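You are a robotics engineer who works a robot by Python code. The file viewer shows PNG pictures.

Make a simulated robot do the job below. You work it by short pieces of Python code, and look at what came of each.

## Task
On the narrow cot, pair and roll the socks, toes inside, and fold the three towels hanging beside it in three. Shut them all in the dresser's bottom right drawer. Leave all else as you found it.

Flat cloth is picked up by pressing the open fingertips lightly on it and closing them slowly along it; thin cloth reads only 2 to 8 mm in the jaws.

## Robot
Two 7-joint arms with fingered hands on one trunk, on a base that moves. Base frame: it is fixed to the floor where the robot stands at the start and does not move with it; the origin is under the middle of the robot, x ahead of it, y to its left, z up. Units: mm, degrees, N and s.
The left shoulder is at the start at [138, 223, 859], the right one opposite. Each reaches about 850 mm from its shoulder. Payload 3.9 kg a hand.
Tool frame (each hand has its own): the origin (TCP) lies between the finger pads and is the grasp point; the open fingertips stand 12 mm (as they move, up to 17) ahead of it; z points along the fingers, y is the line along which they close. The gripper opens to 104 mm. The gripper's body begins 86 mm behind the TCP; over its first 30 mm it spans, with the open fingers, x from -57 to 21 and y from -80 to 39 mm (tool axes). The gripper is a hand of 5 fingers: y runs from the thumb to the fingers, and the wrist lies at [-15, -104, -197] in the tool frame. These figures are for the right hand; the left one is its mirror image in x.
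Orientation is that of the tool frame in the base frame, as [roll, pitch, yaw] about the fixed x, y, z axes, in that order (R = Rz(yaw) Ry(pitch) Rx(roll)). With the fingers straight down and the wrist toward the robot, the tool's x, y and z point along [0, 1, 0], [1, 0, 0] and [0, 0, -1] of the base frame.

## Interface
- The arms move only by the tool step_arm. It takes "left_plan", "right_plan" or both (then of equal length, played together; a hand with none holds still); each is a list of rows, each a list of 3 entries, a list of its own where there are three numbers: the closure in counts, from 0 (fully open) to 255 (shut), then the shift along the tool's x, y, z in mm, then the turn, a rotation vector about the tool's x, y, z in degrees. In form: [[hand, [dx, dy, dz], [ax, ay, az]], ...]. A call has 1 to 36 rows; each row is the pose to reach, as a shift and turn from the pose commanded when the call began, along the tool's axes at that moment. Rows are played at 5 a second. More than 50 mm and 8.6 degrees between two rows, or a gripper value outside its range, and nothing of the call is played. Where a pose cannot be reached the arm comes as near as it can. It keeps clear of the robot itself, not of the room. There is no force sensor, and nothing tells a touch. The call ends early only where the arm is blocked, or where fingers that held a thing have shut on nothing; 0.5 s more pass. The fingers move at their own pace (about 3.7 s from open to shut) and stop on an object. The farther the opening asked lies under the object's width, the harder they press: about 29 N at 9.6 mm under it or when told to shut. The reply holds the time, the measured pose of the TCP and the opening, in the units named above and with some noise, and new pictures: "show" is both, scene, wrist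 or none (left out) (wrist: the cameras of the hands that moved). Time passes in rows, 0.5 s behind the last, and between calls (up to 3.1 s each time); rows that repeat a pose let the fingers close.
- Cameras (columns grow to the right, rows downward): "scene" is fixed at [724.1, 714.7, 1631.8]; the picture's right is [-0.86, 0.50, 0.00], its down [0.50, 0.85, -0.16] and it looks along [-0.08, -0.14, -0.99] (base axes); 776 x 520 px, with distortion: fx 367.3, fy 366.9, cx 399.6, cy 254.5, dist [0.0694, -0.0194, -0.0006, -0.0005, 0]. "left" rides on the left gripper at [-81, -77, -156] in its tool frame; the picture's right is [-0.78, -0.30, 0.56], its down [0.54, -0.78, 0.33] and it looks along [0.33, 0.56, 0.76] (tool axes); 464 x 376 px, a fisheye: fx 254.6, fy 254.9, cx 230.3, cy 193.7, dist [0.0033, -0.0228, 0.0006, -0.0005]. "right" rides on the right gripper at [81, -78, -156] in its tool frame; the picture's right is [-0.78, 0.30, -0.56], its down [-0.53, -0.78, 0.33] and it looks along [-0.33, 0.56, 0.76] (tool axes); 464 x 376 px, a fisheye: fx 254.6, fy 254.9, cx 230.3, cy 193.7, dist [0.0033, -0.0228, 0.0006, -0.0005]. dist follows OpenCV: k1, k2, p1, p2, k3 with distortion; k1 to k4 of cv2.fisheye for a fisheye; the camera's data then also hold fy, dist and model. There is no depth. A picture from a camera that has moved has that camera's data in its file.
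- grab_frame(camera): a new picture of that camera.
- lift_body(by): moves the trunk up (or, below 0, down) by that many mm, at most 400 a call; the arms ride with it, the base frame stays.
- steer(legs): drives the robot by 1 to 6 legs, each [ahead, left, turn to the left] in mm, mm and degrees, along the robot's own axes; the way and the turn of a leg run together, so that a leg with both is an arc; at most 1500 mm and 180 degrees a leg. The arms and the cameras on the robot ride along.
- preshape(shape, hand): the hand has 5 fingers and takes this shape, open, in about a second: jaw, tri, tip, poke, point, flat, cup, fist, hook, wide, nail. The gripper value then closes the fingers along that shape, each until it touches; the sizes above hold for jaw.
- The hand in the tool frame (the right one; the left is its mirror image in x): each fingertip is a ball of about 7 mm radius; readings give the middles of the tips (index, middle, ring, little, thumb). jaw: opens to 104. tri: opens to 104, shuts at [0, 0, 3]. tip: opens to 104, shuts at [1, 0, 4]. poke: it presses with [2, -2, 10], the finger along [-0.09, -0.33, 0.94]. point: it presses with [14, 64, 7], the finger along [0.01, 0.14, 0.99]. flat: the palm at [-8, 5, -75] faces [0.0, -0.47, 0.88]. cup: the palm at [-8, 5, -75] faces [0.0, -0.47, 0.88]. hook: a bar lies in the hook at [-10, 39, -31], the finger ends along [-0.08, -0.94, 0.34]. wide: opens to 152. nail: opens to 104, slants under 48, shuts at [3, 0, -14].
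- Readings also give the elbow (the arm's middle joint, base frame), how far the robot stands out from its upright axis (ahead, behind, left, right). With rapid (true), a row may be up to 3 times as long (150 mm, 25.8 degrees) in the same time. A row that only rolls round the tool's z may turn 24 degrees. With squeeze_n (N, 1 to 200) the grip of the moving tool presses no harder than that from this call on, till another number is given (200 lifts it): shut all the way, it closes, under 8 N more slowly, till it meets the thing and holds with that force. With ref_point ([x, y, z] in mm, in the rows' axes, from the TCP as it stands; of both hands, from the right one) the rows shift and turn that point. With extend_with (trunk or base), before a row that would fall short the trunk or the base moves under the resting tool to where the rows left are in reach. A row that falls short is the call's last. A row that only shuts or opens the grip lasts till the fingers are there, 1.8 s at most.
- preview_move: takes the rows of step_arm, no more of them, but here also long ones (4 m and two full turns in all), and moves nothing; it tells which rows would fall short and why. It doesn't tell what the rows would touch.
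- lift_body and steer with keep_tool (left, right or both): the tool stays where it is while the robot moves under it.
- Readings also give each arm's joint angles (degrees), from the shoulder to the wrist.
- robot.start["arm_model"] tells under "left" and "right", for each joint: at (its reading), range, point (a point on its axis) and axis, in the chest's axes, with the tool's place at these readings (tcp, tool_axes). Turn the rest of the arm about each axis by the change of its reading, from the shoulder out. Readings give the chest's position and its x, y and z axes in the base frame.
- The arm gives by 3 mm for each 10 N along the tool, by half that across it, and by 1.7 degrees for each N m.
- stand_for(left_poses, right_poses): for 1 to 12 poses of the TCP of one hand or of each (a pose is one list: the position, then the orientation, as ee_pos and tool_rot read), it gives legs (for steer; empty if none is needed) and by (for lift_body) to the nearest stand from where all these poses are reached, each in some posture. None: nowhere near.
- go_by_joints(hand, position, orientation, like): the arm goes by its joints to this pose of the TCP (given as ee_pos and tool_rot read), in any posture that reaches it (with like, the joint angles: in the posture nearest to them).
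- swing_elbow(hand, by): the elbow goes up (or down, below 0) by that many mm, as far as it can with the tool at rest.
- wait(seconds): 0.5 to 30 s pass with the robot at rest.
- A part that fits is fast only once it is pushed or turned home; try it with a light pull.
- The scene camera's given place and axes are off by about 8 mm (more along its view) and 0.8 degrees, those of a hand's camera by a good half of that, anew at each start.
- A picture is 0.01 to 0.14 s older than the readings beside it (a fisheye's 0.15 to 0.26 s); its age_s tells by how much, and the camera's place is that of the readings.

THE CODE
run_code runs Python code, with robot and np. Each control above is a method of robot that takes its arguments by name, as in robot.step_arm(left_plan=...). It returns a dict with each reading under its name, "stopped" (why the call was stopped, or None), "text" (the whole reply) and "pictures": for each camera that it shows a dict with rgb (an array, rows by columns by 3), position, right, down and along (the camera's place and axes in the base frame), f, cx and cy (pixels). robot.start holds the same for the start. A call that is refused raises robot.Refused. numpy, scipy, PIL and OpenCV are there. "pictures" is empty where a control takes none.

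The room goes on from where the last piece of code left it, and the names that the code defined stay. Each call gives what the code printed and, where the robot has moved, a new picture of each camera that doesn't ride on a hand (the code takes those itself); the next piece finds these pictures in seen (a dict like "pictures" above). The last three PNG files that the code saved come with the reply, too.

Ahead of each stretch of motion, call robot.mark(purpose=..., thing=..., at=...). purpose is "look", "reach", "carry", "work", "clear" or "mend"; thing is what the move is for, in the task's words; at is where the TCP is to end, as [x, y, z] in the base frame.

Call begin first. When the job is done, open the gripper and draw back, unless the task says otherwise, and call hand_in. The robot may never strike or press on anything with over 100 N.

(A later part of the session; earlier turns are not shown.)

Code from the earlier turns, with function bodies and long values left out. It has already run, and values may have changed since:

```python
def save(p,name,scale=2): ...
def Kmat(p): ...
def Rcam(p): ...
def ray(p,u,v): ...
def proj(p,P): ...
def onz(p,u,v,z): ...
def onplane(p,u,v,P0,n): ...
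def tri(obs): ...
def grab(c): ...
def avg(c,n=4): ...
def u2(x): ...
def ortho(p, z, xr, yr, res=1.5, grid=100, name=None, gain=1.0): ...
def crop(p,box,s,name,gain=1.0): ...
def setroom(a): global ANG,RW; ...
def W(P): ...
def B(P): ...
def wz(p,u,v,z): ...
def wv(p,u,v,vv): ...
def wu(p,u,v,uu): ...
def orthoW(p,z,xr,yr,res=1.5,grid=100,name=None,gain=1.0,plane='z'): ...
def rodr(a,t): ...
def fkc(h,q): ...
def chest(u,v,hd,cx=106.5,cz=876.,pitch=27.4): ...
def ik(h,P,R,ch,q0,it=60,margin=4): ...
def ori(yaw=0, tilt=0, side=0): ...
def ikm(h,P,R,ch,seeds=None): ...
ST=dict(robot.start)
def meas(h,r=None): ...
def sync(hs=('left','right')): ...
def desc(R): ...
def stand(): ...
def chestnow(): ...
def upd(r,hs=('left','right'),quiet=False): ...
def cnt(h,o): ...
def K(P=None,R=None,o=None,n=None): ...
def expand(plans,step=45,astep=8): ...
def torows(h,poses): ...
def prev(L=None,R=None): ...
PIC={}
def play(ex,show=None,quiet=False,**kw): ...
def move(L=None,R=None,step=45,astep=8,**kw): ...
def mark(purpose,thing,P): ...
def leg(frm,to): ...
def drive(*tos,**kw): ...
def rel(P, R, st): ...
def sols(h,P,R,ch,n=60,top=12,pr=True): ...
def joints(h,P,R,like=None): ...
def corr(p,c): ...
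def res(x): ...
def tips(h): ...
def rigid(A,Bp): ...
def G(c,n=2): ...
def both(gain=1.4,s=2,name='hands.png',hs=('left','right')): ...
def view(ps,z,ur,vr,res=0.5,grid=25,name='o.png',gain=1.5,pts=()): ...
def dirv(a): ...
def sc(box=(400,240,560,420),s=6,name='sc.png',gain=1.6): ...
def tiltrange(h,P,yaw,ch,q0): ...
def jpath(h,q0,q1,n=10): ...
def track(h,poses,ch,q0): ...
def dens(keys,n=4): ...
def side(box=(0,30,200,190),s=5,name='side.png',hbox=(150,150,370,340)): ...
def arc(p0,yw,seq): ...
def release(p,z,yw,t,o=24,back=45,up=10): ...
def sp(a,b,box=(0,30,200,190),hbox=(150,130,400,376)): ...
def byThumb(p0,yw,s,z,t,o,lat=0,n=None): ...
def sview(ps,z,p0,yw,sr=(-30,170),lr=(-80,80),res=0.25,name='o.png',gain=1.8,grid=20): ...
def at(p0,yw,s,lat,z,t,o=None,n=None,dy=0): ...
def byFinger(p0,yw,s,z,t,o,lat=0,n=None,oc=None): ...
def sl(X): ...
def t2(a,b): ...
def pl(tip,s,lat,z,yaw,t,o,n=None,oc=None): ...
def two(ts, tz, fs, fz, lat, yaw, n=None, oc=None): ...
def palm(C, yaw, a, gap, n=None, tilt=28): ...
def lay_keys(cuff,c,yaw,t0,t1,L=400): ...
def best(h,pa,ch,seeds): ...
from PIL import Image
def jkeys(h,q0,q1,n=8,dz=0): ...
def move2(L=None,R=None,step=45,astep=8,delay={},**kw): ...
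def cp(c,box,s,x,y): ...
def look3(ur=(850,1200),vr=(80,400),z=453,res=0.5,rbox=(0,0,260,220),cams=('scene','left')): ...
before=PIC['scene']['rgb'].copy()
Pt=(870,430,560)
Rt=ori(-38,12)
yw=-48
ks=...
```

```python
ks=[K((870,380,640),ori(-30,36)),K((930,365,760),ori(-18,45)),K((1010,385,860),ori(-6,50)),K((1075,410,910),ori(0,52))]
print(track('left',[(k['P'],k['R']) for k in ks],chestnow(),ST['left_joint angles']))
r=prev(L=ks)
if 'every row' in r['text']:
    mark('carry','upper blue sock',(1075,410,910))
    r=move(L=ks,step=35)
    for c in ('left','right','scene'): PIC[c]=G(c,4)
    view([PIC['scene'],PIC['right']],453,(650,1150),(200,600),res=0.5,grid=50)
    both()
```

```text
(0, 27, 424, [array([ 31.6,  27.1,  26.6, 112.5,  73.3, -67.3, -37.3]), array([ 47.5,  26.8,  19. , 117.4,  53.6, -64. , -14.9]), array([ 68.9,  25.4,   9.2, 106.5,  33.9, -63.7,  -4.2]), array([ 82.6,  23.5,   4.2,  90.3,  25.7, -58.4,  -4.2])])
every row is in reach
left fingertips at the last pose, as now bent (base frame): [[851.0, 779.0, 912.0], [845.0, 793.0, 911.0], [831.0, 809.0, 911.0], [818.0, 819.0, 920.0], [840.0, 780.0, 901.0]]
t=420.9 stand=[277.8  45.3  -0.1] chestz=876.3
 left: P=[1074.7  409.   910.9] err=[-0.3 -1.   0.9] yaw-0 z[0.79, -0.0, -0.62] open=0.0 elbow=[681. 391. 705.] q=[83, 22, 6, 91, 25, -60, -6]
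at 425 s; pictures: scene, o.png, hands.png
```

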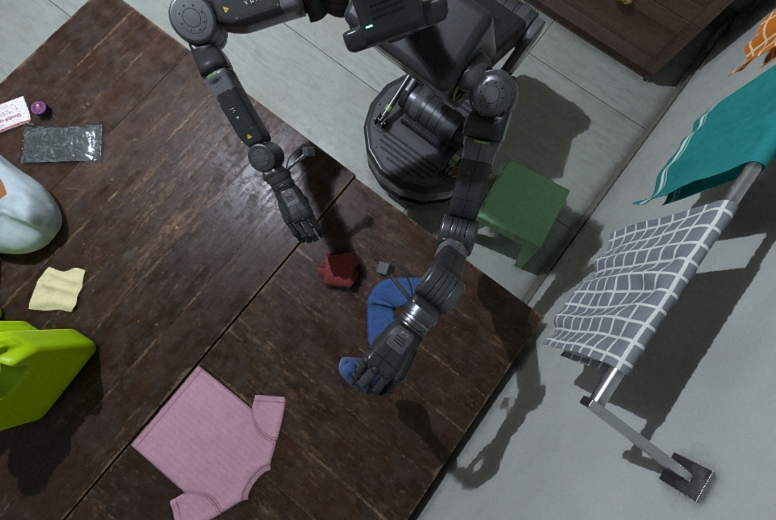

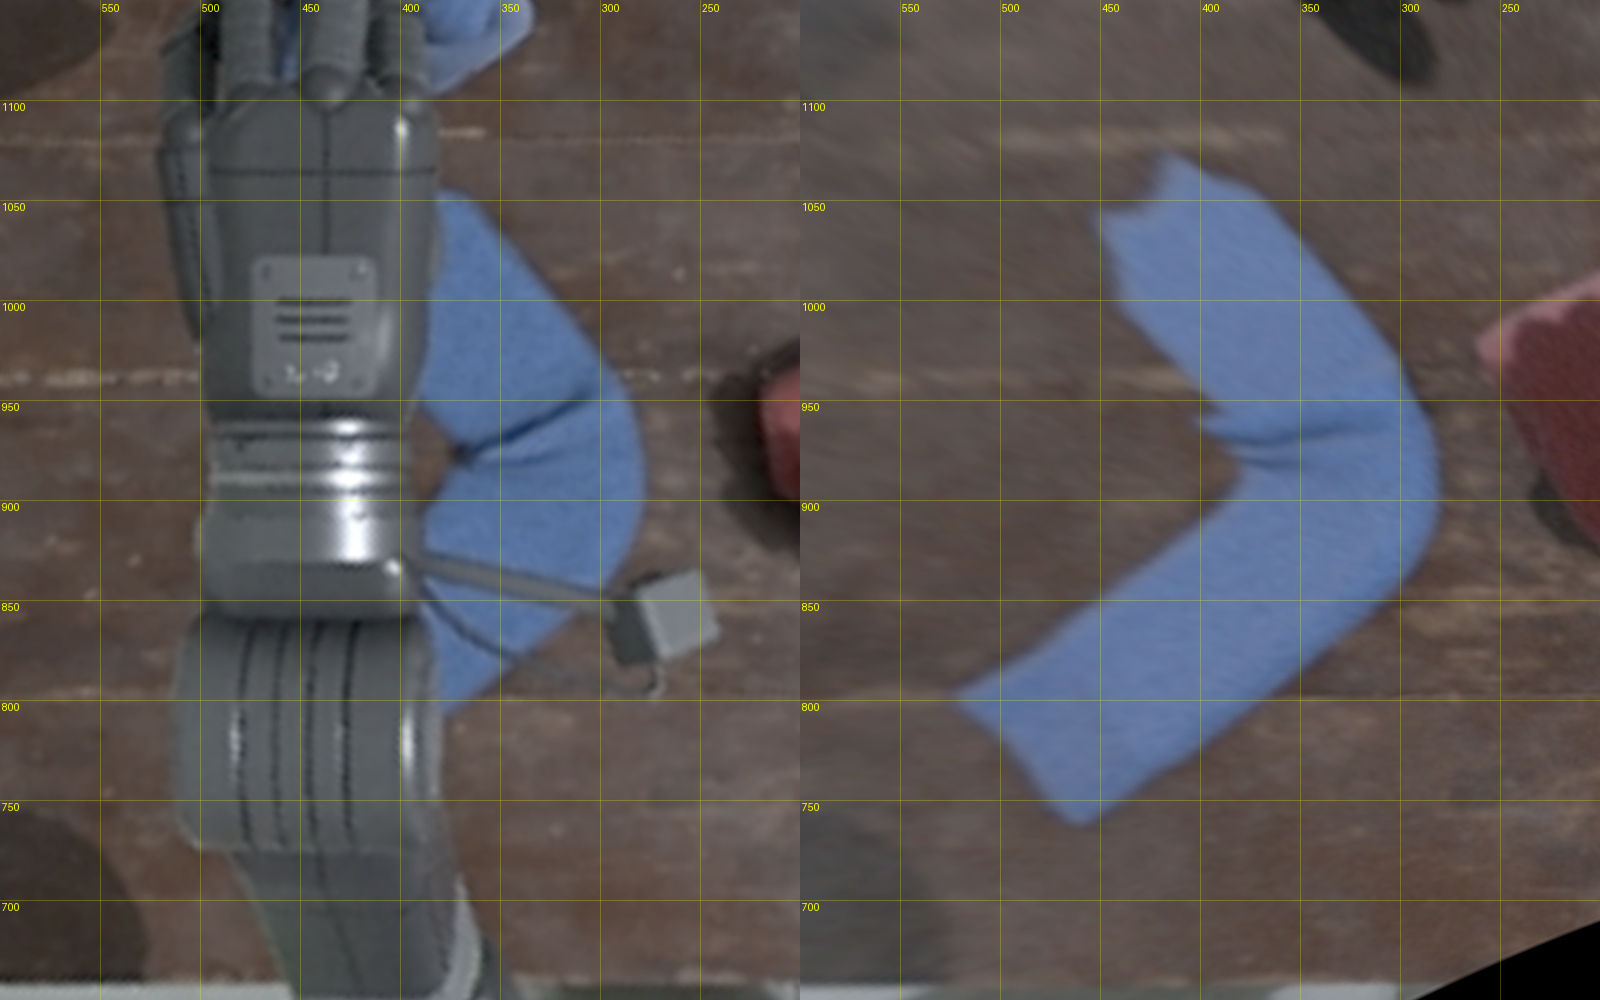

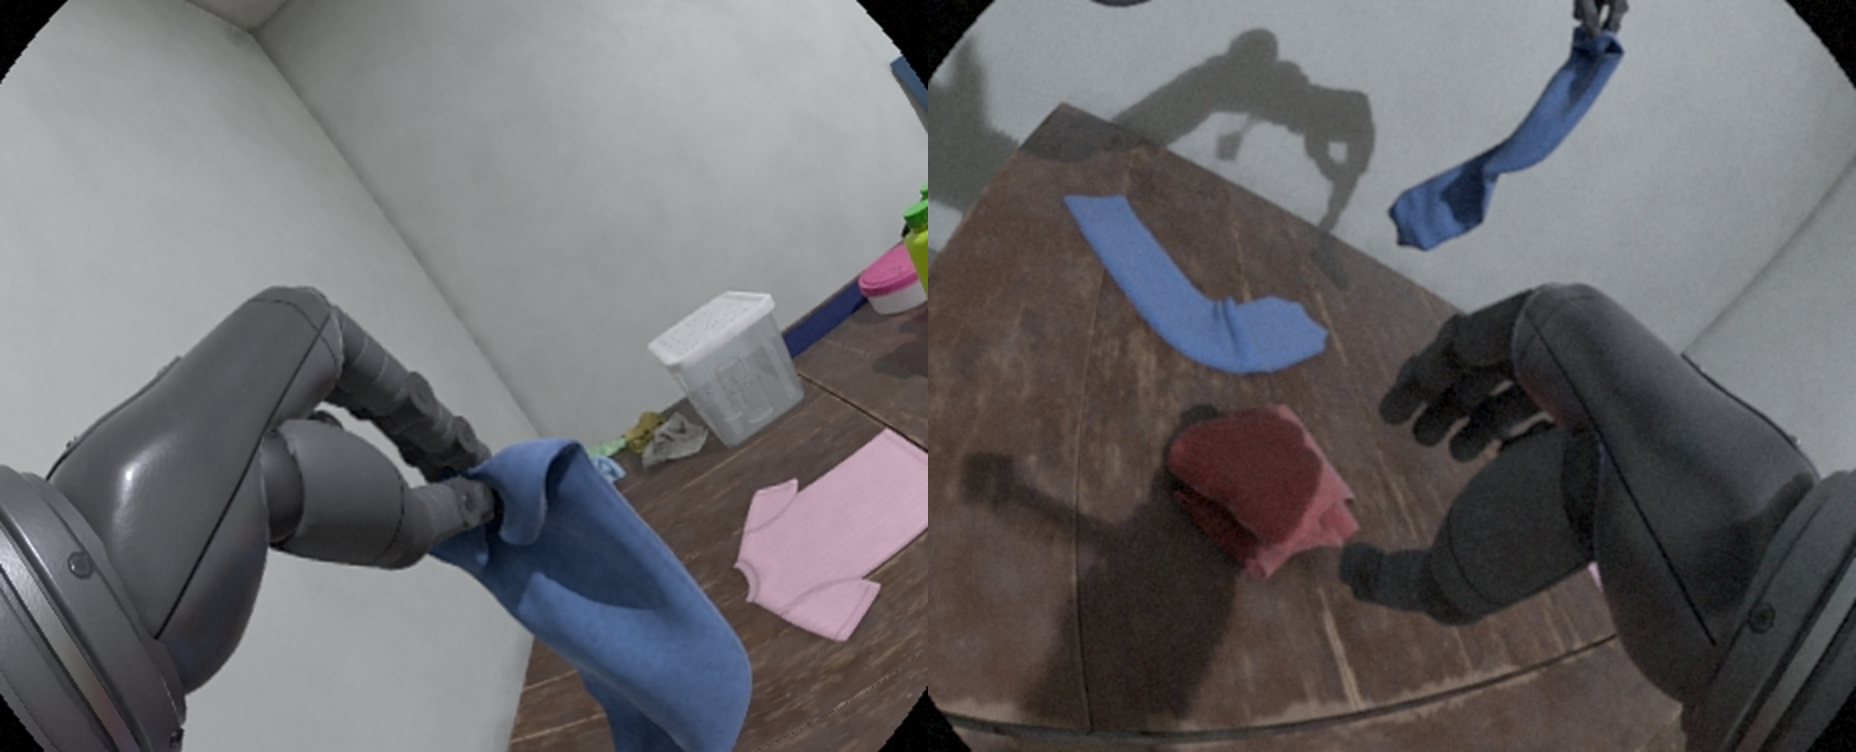

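```python
def byT(P,R,o): return np.array(P,float)-R@np.array([0,-(o/2+7),3])
R1=ori(60,14); o=20
a=byT((797,425,459.0),R1,o); b=byT((760,372,459.0),R1,o); c=byT((738,322,459.0),R1,o)
ks=[K((830,280,560),ori(62,22),30),K(a+[0,0,25],R1,o),K(a,R1,o,n=3),K(b,R1,n=4),K(c,R1,n=4),K(c+[0,0,25],R1),K((830,160,580),ori(64,24),44),K((900,70,600),ori(66,28))]
r=prev(R=ks)
if 'every row' in r['text']:
    mark('work','lower blue sock',c)
    r=move(R=ks)
    for c in ('left','right','scene'): PIC[c]=G(c,4)
    view([PIC['scene'],PIC['right']],453,(650,1150),(200,600),res=0.5,grid=50)
    crop(PIC['right'],(200,0,380,150),7,'a.png',1.4)
```

```text
right hand would fall short: row 2, 3, 4, 5, 6, 7 (row 2: joint 2 at its end (1 is at the shoulder); short by 40.0 mm and 2.0 degrees; another posture of the arm reaches the last pose; with extend_with the robot looks for a place from which the rows are in reach)
right fingertips at the last pose, as now bent (base frame): [[803.0, 432.0, 612.0], [820.0, 431.0, 612.0], [836.0, 430.0, 615.0], [851.0, 425.0, 627.0], [808.0, 376.0, 583.0]]
at 425 s; pictures: scene
```

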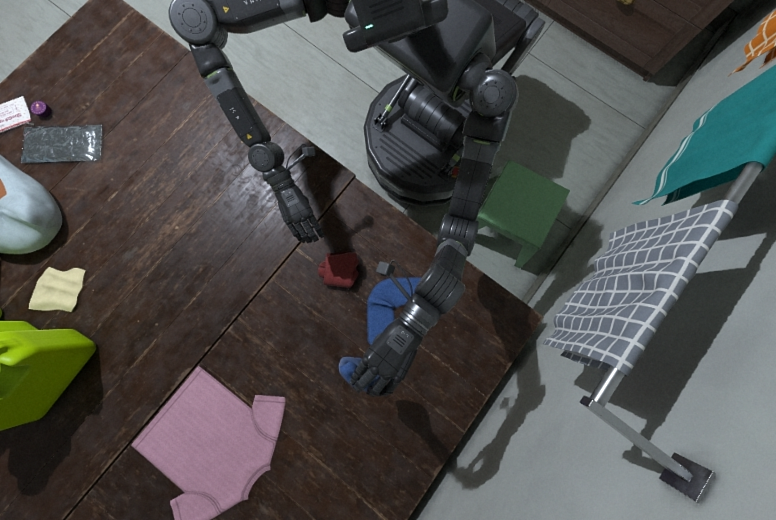

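```python
ch=chestnow(); qR=ST['right_joint angles']
for tip in [(797,425),(815,400),(830,380)]:
    for yaw in (60,75,90,105):
        out=[]
        for t in (5,20,35):
            R1=ori(yaw,t); P=byT((*tip,459),R1,0)
            q,e_,pts=ik('right',P,R1,ch,[110,-10,-110,60,20,-30,70],it=120,margin=3)
            out.append(f"{t}:{e_:.0f}{np.round(q).astype(int).tolist()}")
        print(tip,yaw,*out)
```

```text
(797, 425) 60 5:87[81, -20, -88, 52, 39, -39, 25] 20:48[80, -20, -93, 52, 18, -26, 45] 35:17[69, -20, -85, 52, -24, -15, 68]
(797, 425) 75 5:105[80, -20, -80, 47, 48, -38, -1] 20:55[78, -20, -85, 46, 61, -22, -11] 35:16[77, -20, -91, 46, -53, 3, 105]
(797, 425) 90 5:102[91, -20, -101, 45, 85, -29, -20] 20:58[81, -20, -87, 43, -90, 24, 136] 35:31[78, -20, -87, 41, -45, 20, 90]
(797, 425) 105 5:112[84, -20, -82, 42, 79, -40, -45] 20:73[87, -20, -96, 41, -60, 28, 110] 35:56[80, -20, -85, 37, -45, 33, 84]
(815, 400) 60 5:74[87, -20, -92, 49, 42, -37, 29] 20:28[76, -20, -82, 51, 23, -27, 27] 35:0[78, -20, -97, 50, -27, -16, 88]
(815, 400) 75 5:83[83, -20, -83, 45, 56, -37, -4] 20:35[85, -20, -94, 44, 71, -17, -9] 35:1[78, -20, -90, 42, -42, 7, 94]
(815, 400) 90 5:82[84, -20, -80, 43, 70, -38, -29] 20:37[88, -20, -98, 42, -66, 21, 125] 35:19[81, -20, -90, 36, -33, 24, 82]
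(815, 400) 105 5:122[115, -20, -144, 62, 58, 22, 39] 20:54[85, -20, -87, 38, -65, 35, 106] 35:46[81, -20, -84, 33, -42, 38, 81]
(830, 380) 60 5:63[89, -20, -95, 47, 49, -36, 26] 20:5[82, -20, -90, 50, 27, -25, 34] 35:0[79, -16, -95, 53, -26, -15, 87]
(830, 380) 75 5:61[85, -20, -85, 43, 62, -37, -8] 20:15[88, -20, -97, 43, 83, -16, -18] 35:0[82, -17, -97, 43, -12, 8, 72]
(830, 380) 90 5:66[92, -20, -97, 41, 93, -32, -32] 20:25[89, -20, -97, 39, -59, 24, 118] 35:13[82, -20, -90, 32, -29, 29, 79]
(830, 380) 105 5:106[114, -20, -144, 57, 49, 24, 47] 20:46[85, -20, -83, 35, -66, 39, 103] 35:40[82, -20, -82, 29, -42, 42, 79]
at 425 s; pictures: none, as the robot has not moved
```

```python
R1=ori(62,35); o=4
a=byT((826,389,458.5),R1,o); b=byT((797,352,458.5),R1,o); c=byT((776,318,458.5),R1,o)
ks=[K((850,270,560),ori(62,32),20),K(a+[0,0,25],R1,o),K(a,R1,o,n=3),K(b,R1,n=4),K(c,R1,n=4),K(c+[0,0,30],R1),K((830,170,590),ori(64,30),30),K((900,70,600),ori(66,28),44)]
r=prev(R=ks)
if 'every row' in r['text']:
    mark('work','lower blue sock',c)
    r=move(R=ks)
    for c in ('left','right','scene'): PIC[c]=G(c,4)
    view([PIC['scene'],PIC['right']],453,(650,1150),(200,600),res=0.5,grid=50)
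    crop(PIC['right'],(200,0,380,150),7,'a.png',1.4)
```

```text
every row is in reach
right fingertips at the last pose, as now bent (base frame): [[803.0, 432.0, 612.0], [820.0, 431.0, 612.0], [836.0, 430.0, 615.0], [851.0, 425.0, 627.0], [808.0, 376.0, 583.0]]
t=431.3 stand=[277.8  45.3  -0.1] chestz=875.9
 right: P=[900.2  69.5 600.6] err=[ 0.2 -0.5  0.6] yaw66 z[0.19, 0.43, -0.88] open=43.1 elbow=[ 700. -346.  857.] q=[119, 34, -116, 98, 30, 1, 57]
at 431 s; pictures: scene, o.png, a.png
```

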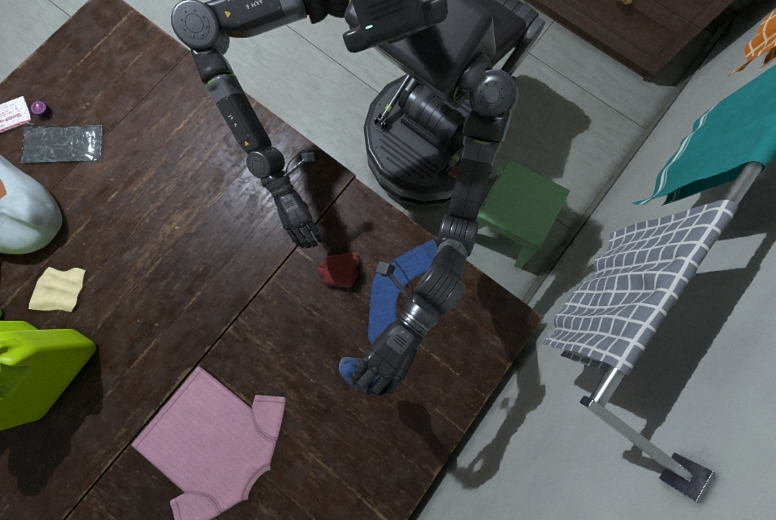

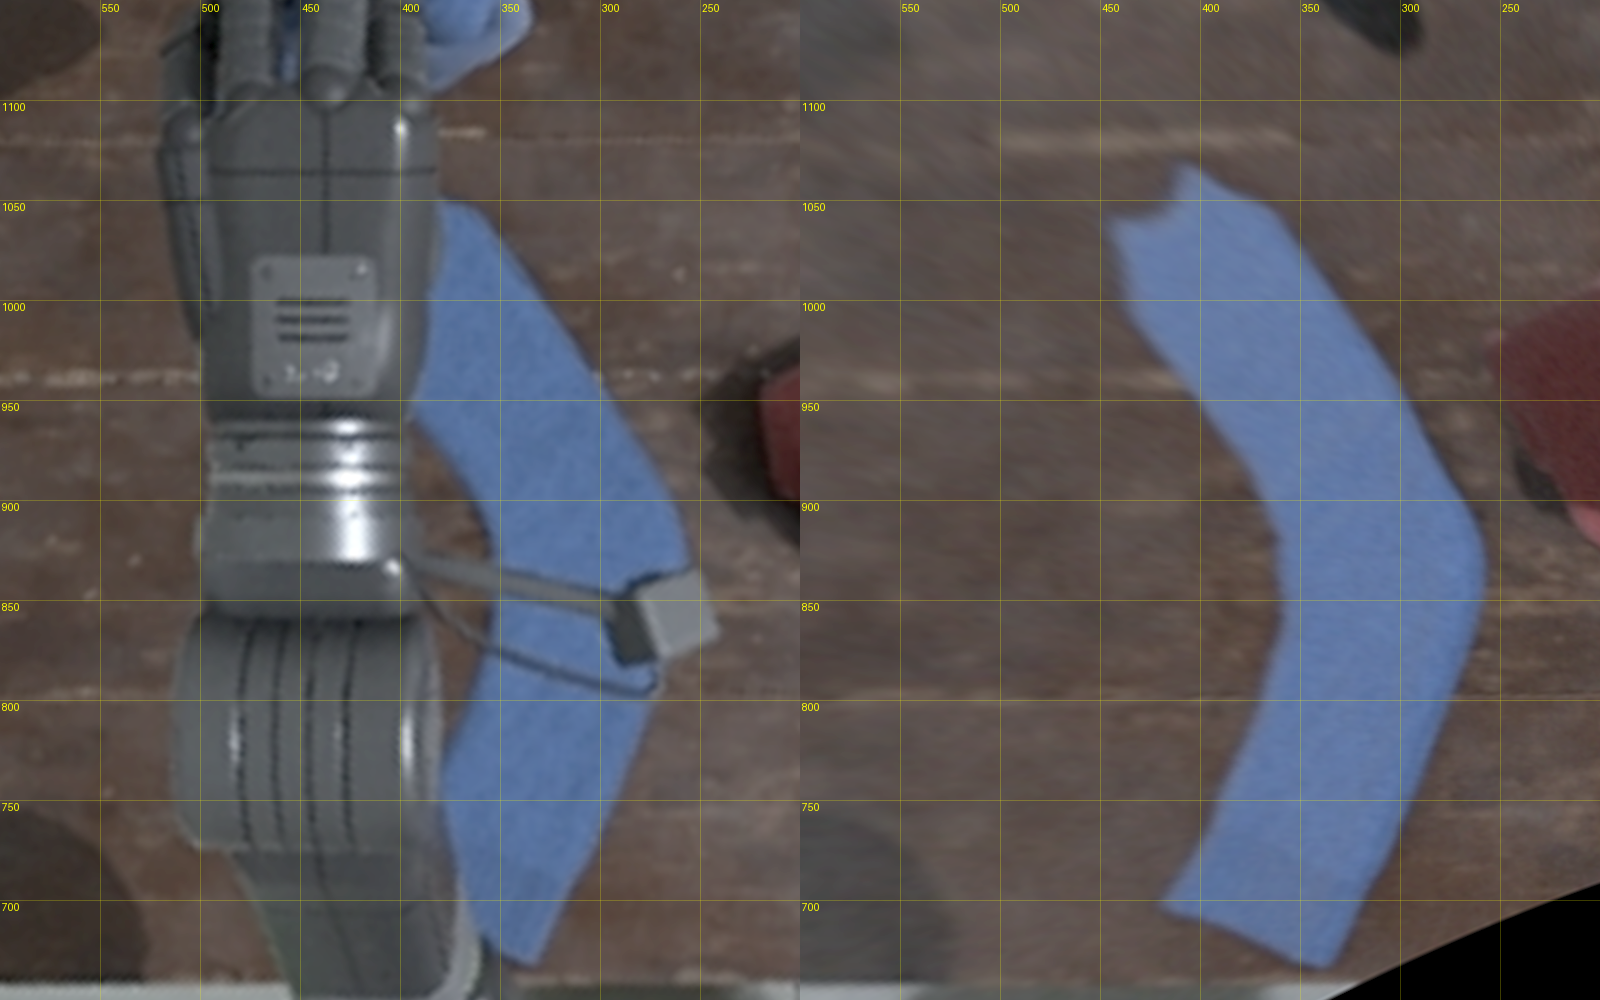

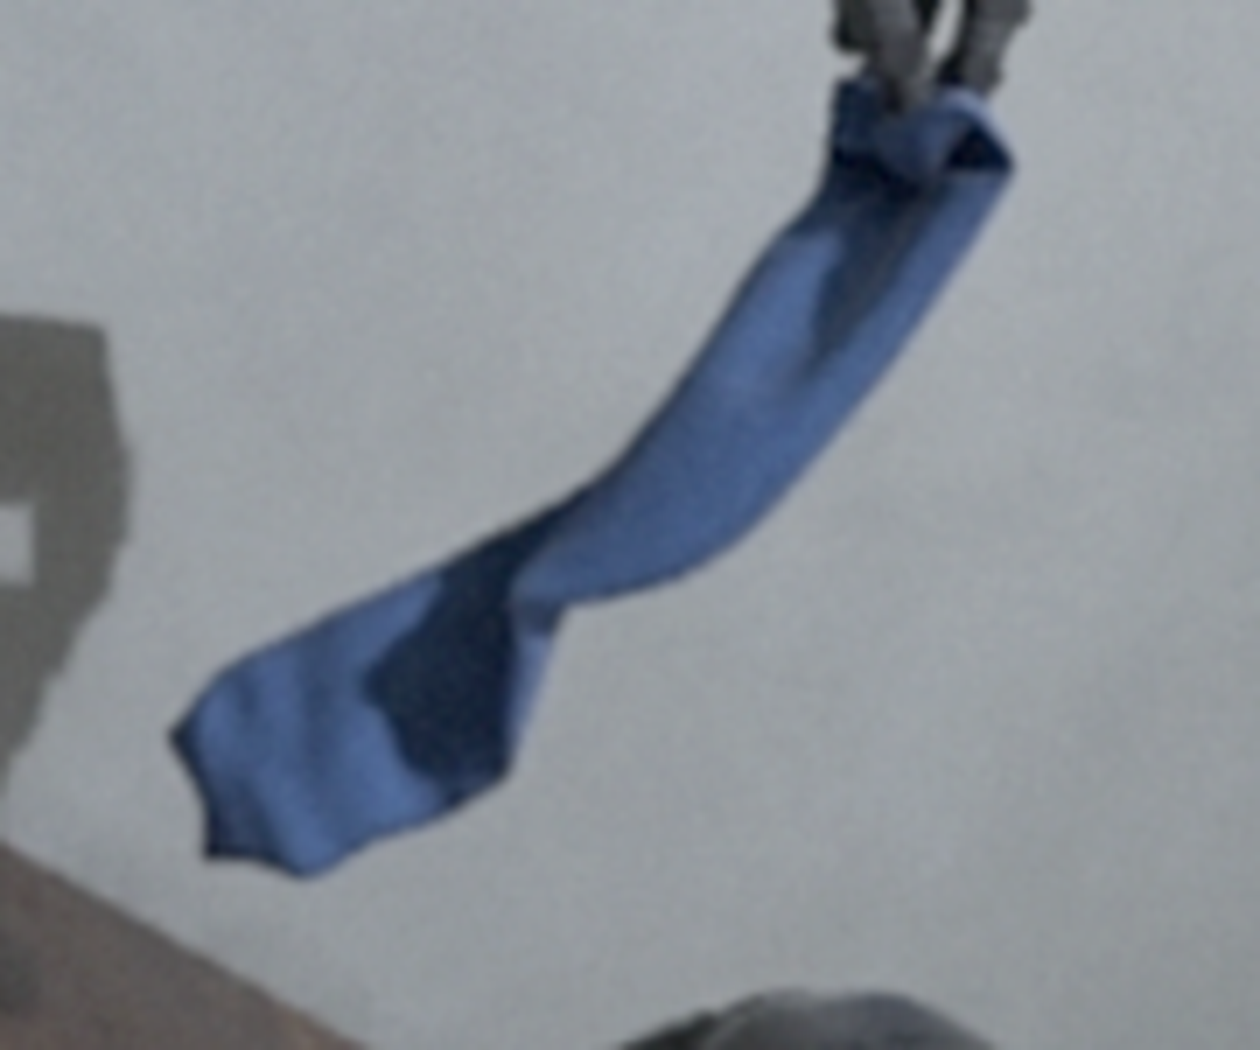

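```python
for nm,rp in [('tipA',(175,738)),('tipB',(207,857)),('soleCorner',(305,878)),('kink',(510,775)),('heel',(740,545))]:
    x=cp('right',(200,0),7,*rp)
    print(nm,[wv(PIC['right'],x[1],x[2],v).round().tolist() for v in (370,400,430,460,490)])
view([PIC['scene']],451,(950,1400),(300,760),res=0.5,grid=50,gain=2)
```

```text
tipA [[1006.0, 370.0, 621.0], [1024.0, 400.0, 615.0], [1042.0, 430.0, 609.0], [1060.0, 460.0, 603.0], [1078.0, 490.0, 597.0]]
tipB [[1038.0, 370.0, 598.0], [1058.0, 400.0, 591.0], [1079.0, 430.0, 583.0], [1099.0, 460.0, 575.0], [1119.0, 490.0, 567.0]]
soleCorner [[1068.0, 370.0, 608.0], [1091.0, 400.0, 601.0], [1113.0, 430.0, 594.0], [1136.0, 460.0, 587.0], [1159.0, 490.0, 580.0]]
kink [[1098.0, 370.0, 667.0], [1123.0, 400.0, 665.0], [1148.0, 430.0, 662.0], [1173.0, 460.0, 660.0], [1198.0, 490.0, 657.0]]
heel [[1103.0, 370.0, 762.0], [1128.0, 400.0, 767.0], [1154.0, 430.0, 771.0], [1179.0, 460.0, 776.0], [1204.0, 490.0, 781.0]]
at 431 s; pictures: o.png
```

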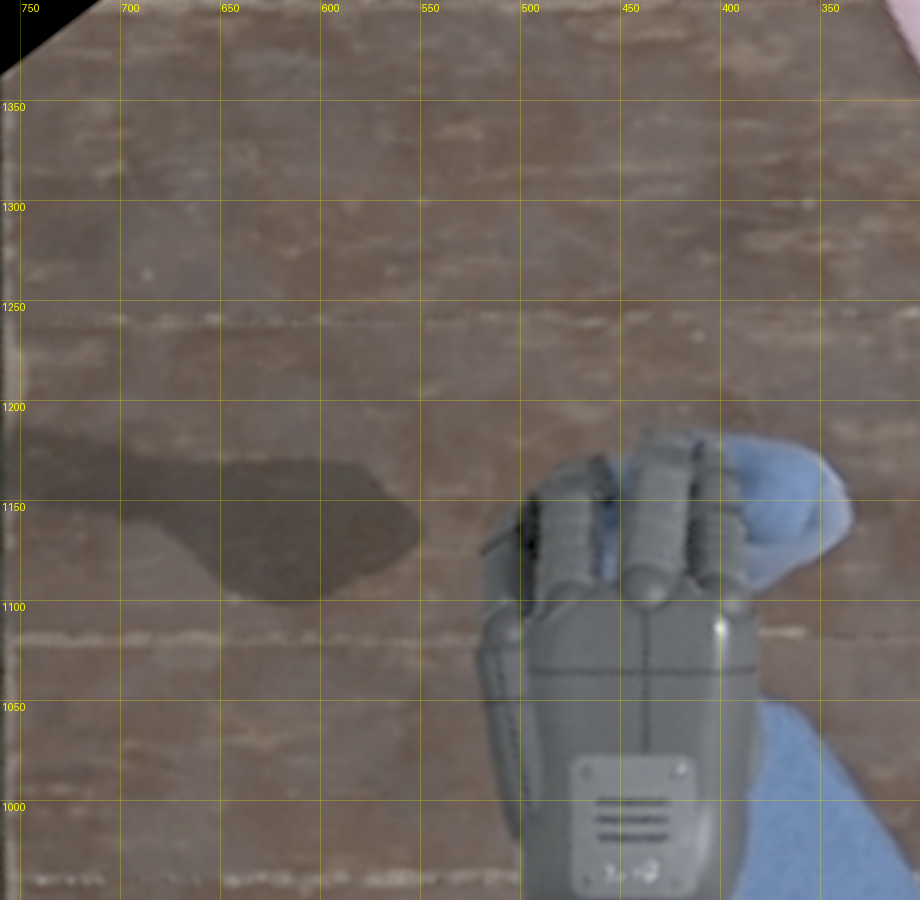

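```python
ks=[K((1045,393,870),ori(-18,52)),K((1015,380,812),ori(-35,52))]
print(track('left',[(k['P'],k['R']) for k in ks],chestnow(),ST['left_joint angles']))
mark('carry','upper blue sock',(1015,380,812))
r=move(L=ks,step=18,astep=5)
for c in ('left','right','scene'): PIC[c]=G(c,5)
view([PIC['scene'],PIC['right']],453,(900,1200),(280,580),res=0.33,grid=50)
crop(PIC['right'],(140,20,340,200),6,'a.png',1.4)
```

```text
(0, 50, 434, [array([ 75.4,  28. ,   9.8,  90.5,  54.9, -59.6, -21.7]), array([ 69.1,  30.1,  13.6,  84.7,  80. , -65.2, -41.5])])
t=433.9 stand=[277.8  45.3  -0.1] chestz=876.2
 left: P=[1014.8  379.   812.9] err=[-0.2 -1.   0.9] yaw-35 z[0.65, -0.45, -0.61] open=0.0 elbow=[625. 426. 660.] q=[70, 28, 16, 86, 78, -67, -41]
at 438 s; pictures: scene, o.png, a.png
```

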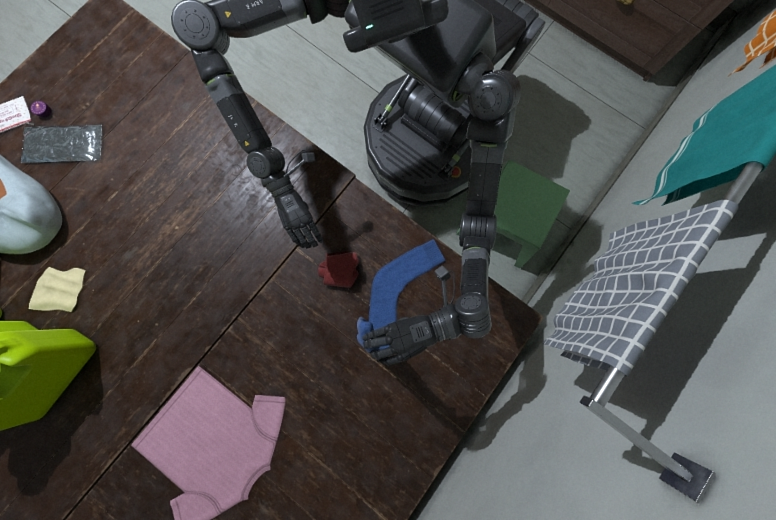

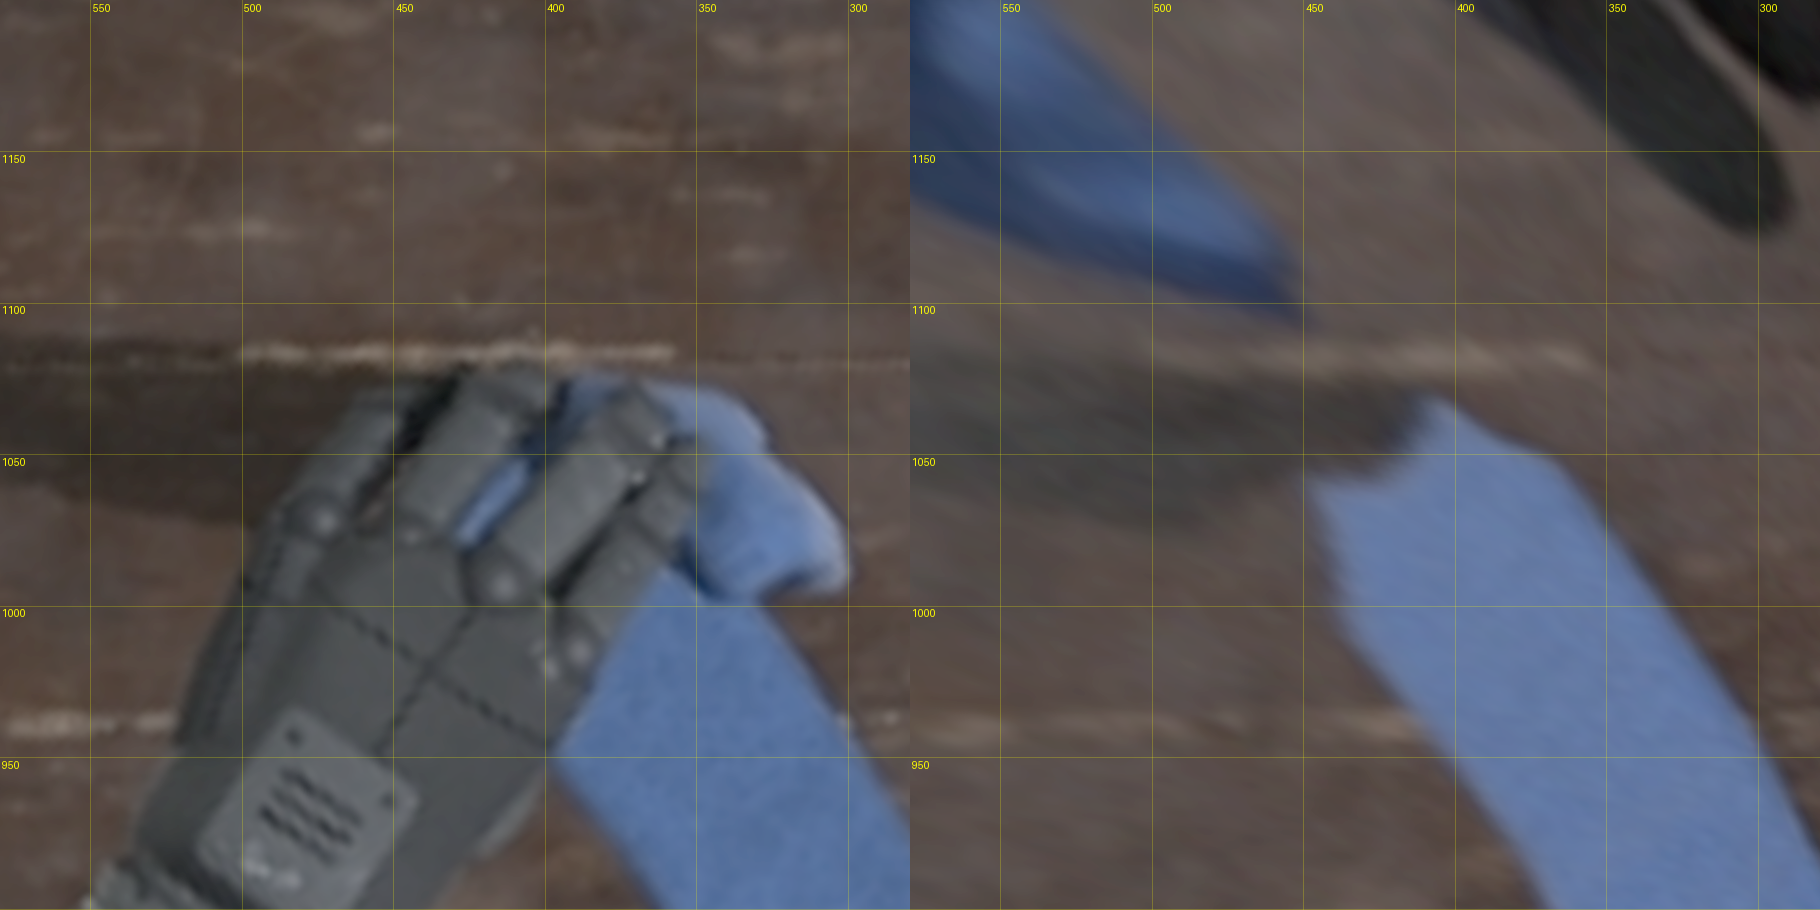

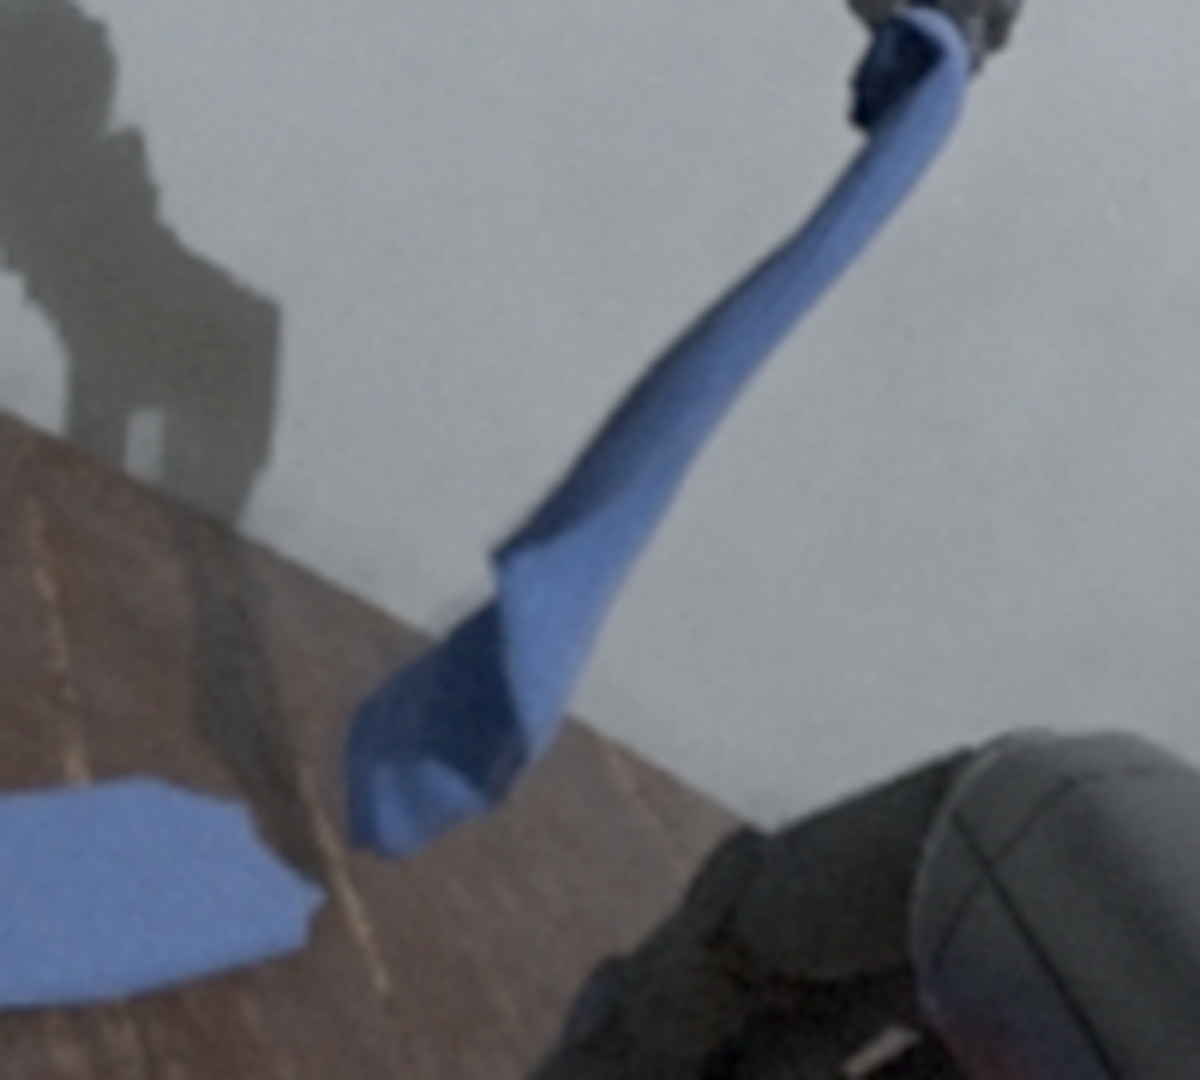

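```python
ks=[K((1024,391,800),ori(-35,52),n=2),K((1012,385,784),ori(-35,52),n=2),K((978,366,768),ori(-34,51)),K((925,340,736),ori(-30,49)),K((880,327,695),ori(-26,46))]
print(track('left',[(k['P'],k['R']) for k in ks],chestnow(),ST['left_joint angles']))
mark('carry','upper blue sock',(880,327,695))
r=move(L=ks,step=20)
for c in ('left','right','scene'): PIC[c]=G(c,5)
view([PIC['scene'],PIC['right']],455,(800,1100),(220,520),res=0.33,grid=50)
crop(PIC['right'],(40,20,260,220),5,'a.png',1.4)
```

```text
(0, 21, 426, [array([ 70.2,  28.3,  15.9,  80.5,  79.4, -67.2, -46. ]), array([ 66.2,  27.5,  17.2,  84.3,  79.6, -66.6, -45.8]), array([ 58.1,  26.5,  18.9,  95.6,  77.4, -65.5, -40.2]), array([ 45. ,  23.7,  21.4, 112.1,  70.7, -62.9, -32.1]), array([ 33.4,  20. ,  23.6, 122.8,  64.5, -61.1, -28.8])])
t=441.1 stand=[277.8  45.3  -0.1] chestz=875.9
 left: P=[879.6 326.  695.8] err=[-0.4 -1.   0.8] yaw-26 z[0.65, -0.32, -0.7] open=0.0 elbow=[472. 382. 556.] q=[34, 19, 24, 124, 64, -62, -28]
at 441 s; pictures: scene, o.png, a.png
```

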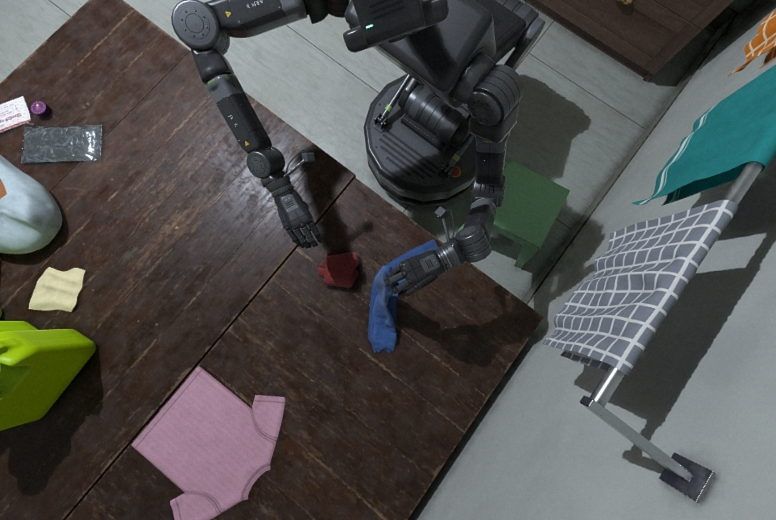

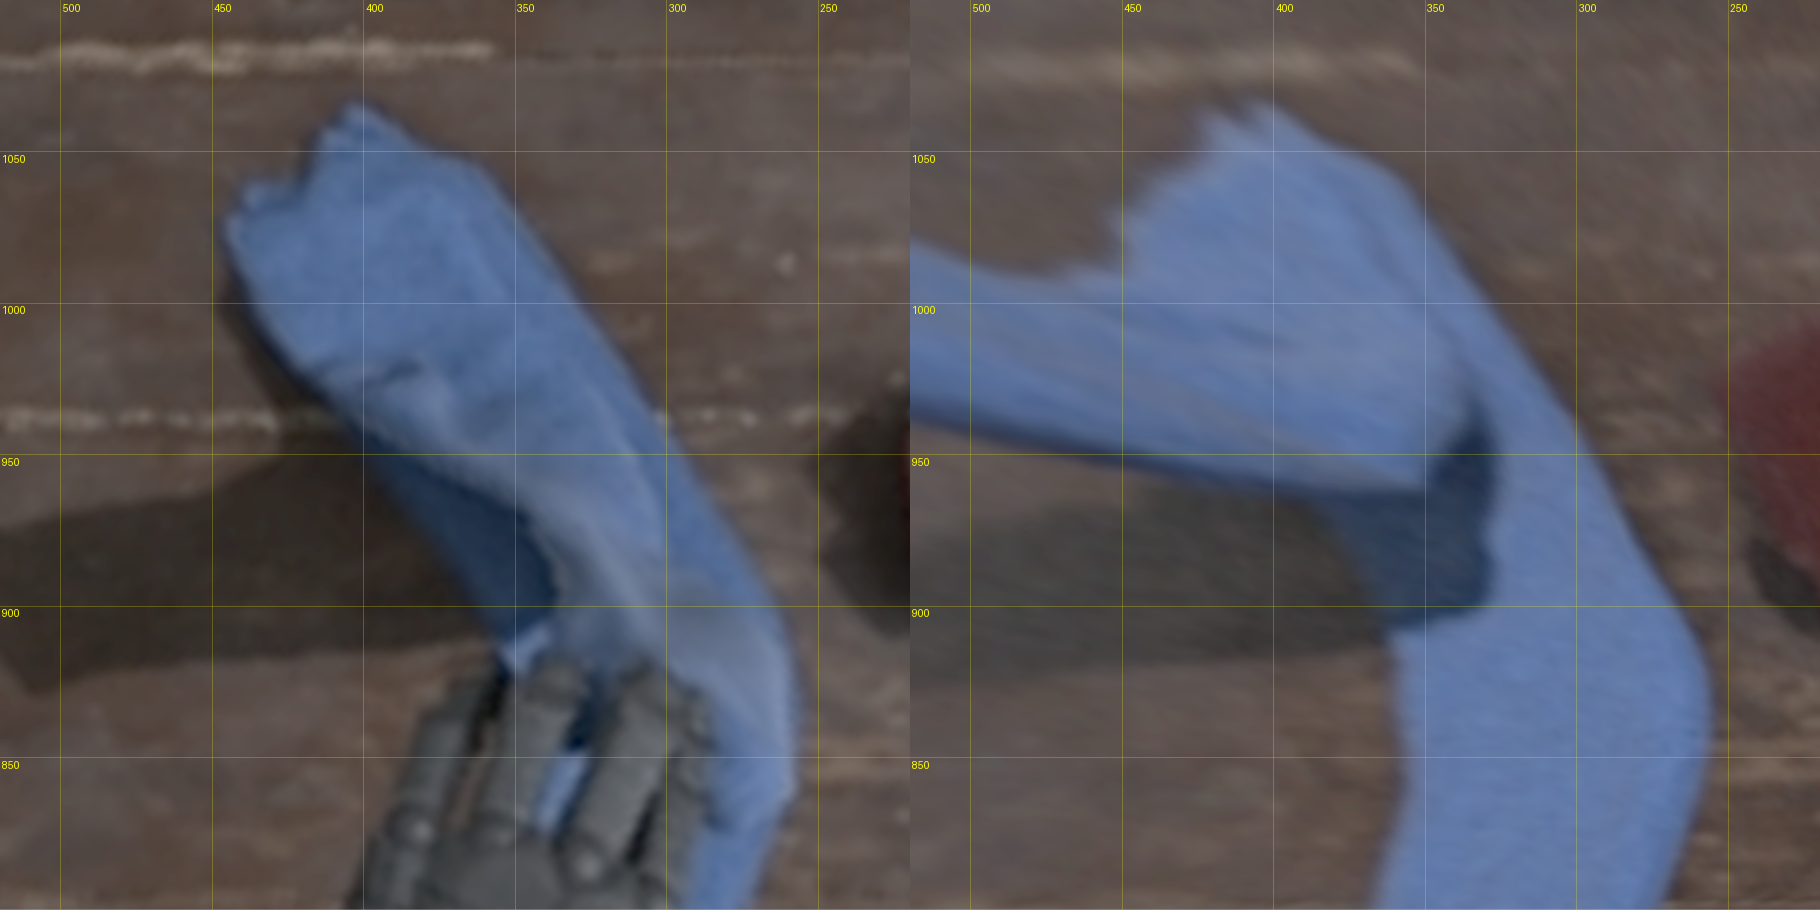

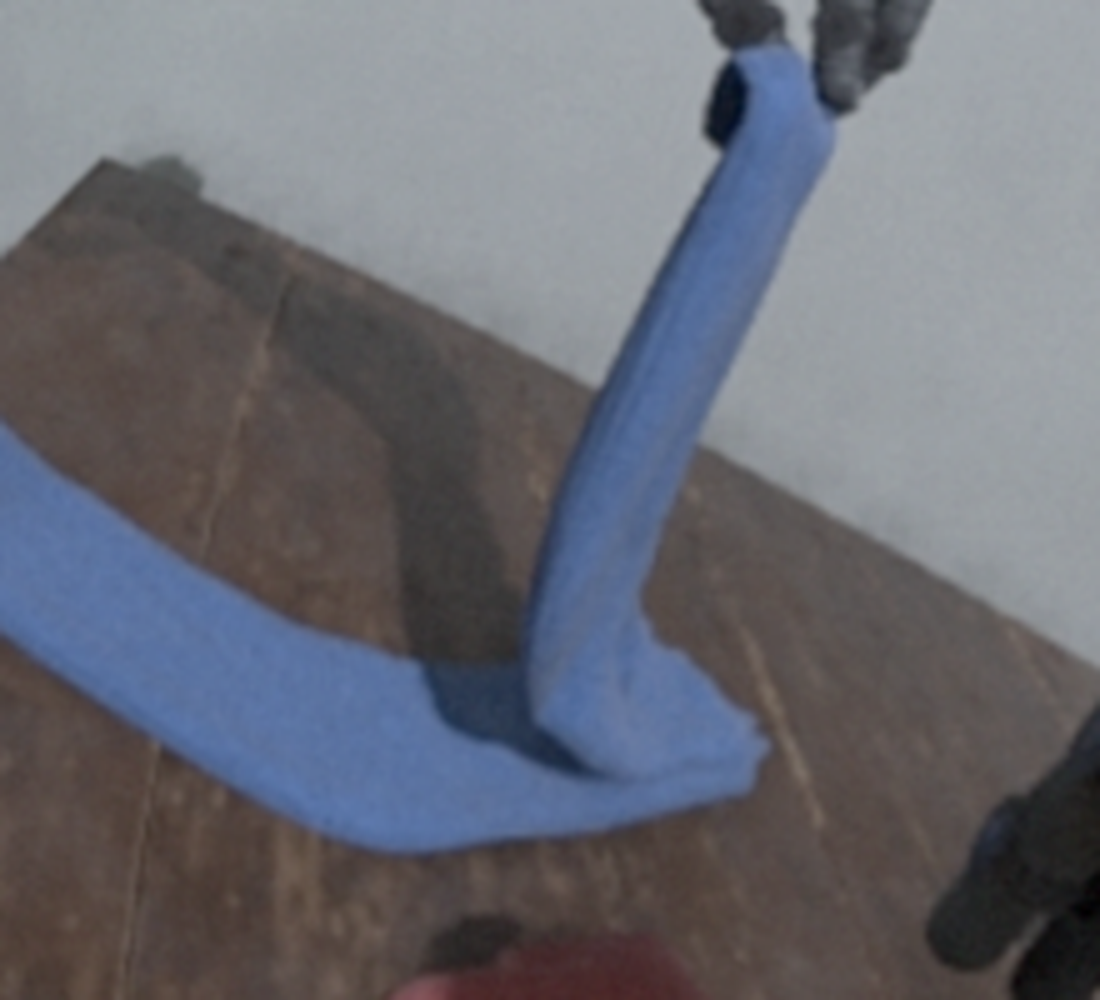

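```python
ks=[K((828,318,650),ori(-24,40)),K((772,335,585),ori(-22,32)),K((722,362,522),ori(-22,24)),K((692,380,476),ori(-22,16))]
print(track('left',[(k['P'],k['R']) for k in ks],chestnow(),ST['left_joint angles']))
r=prev(L=ks)
if 'every row' in r['text']:
    mark('carry','upper blue sock',(692,380,476))
    r=move(L=ks,step=20)
    PIC['right']=G('right',5); crop(PIC['right'],(40,20,260,220),5,'a.png',1.4)
    mark('clear','upper blue sock',(740,380,560))
    r=move(L=[K((688,382,476),ori(-22,14),36,n=5),K((690,382,510),ori(-20,12),44),K((760,385,570),ori(-8,8),56)])
    for c in ('left','right','scene'): PIC[c]=G(c,5)
    view([PIC['scene'],PIC['right']],455,(650,1100),(220,520),res=0.45,grid=50)
    crop(PIC['right'],(40,20,260,220),5,'b.png',1.4)
```

```text
(0, 11, 367, [array([ 22.6,  16.4,  25.9, 131. ,  60.4, -62.9, -27.8]), array([  9.5,  14.1,  29.9, 133.4,  61.2, -62.1, -32.9]), array([ -0.3,  13.8,  33.2, 130.1,  64.9, -61.1, -40.7]), array([ -3.9,  14.5,  33.1, 126.6,  62.5, -62.4, -42.8])])
every row is in reach
left fingertips at the last pose, as now bent (base frame): [[505.0, 605.0, 473.0], [505.0, 620.0, 473.0], [499.0, 640.0, 476.0], [497.0, 655.0, 488.0], [491.0, 611.0, 470.0]]
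t=445.2 stand=[277.8  45.3  -0.1] chestz=875.9
 left: P=[691.7 379.  476.4] err=[-0.3 -1.   0.4] yaw-22 z[0.26, -0.1, -0.96] open=0.0 elbow=[271. 353. 578.] q=[-4, 13, 34, 128, 62, -63, -43]
t=447.6 stand=[277.8  45.3   0. ] chestz=876.4
 left: P=[759.3 384.2 570.5] err=[-0.7 -0.8  0.5] yaw-8 z[0.14, -0.02, -0.99] open=54.3 elbow=[394. 407. 563.] q=[19, 24, 26, 135, 40, -87, -6]
at 448 s; pictures: scene, a.png, o.png, b.png
```

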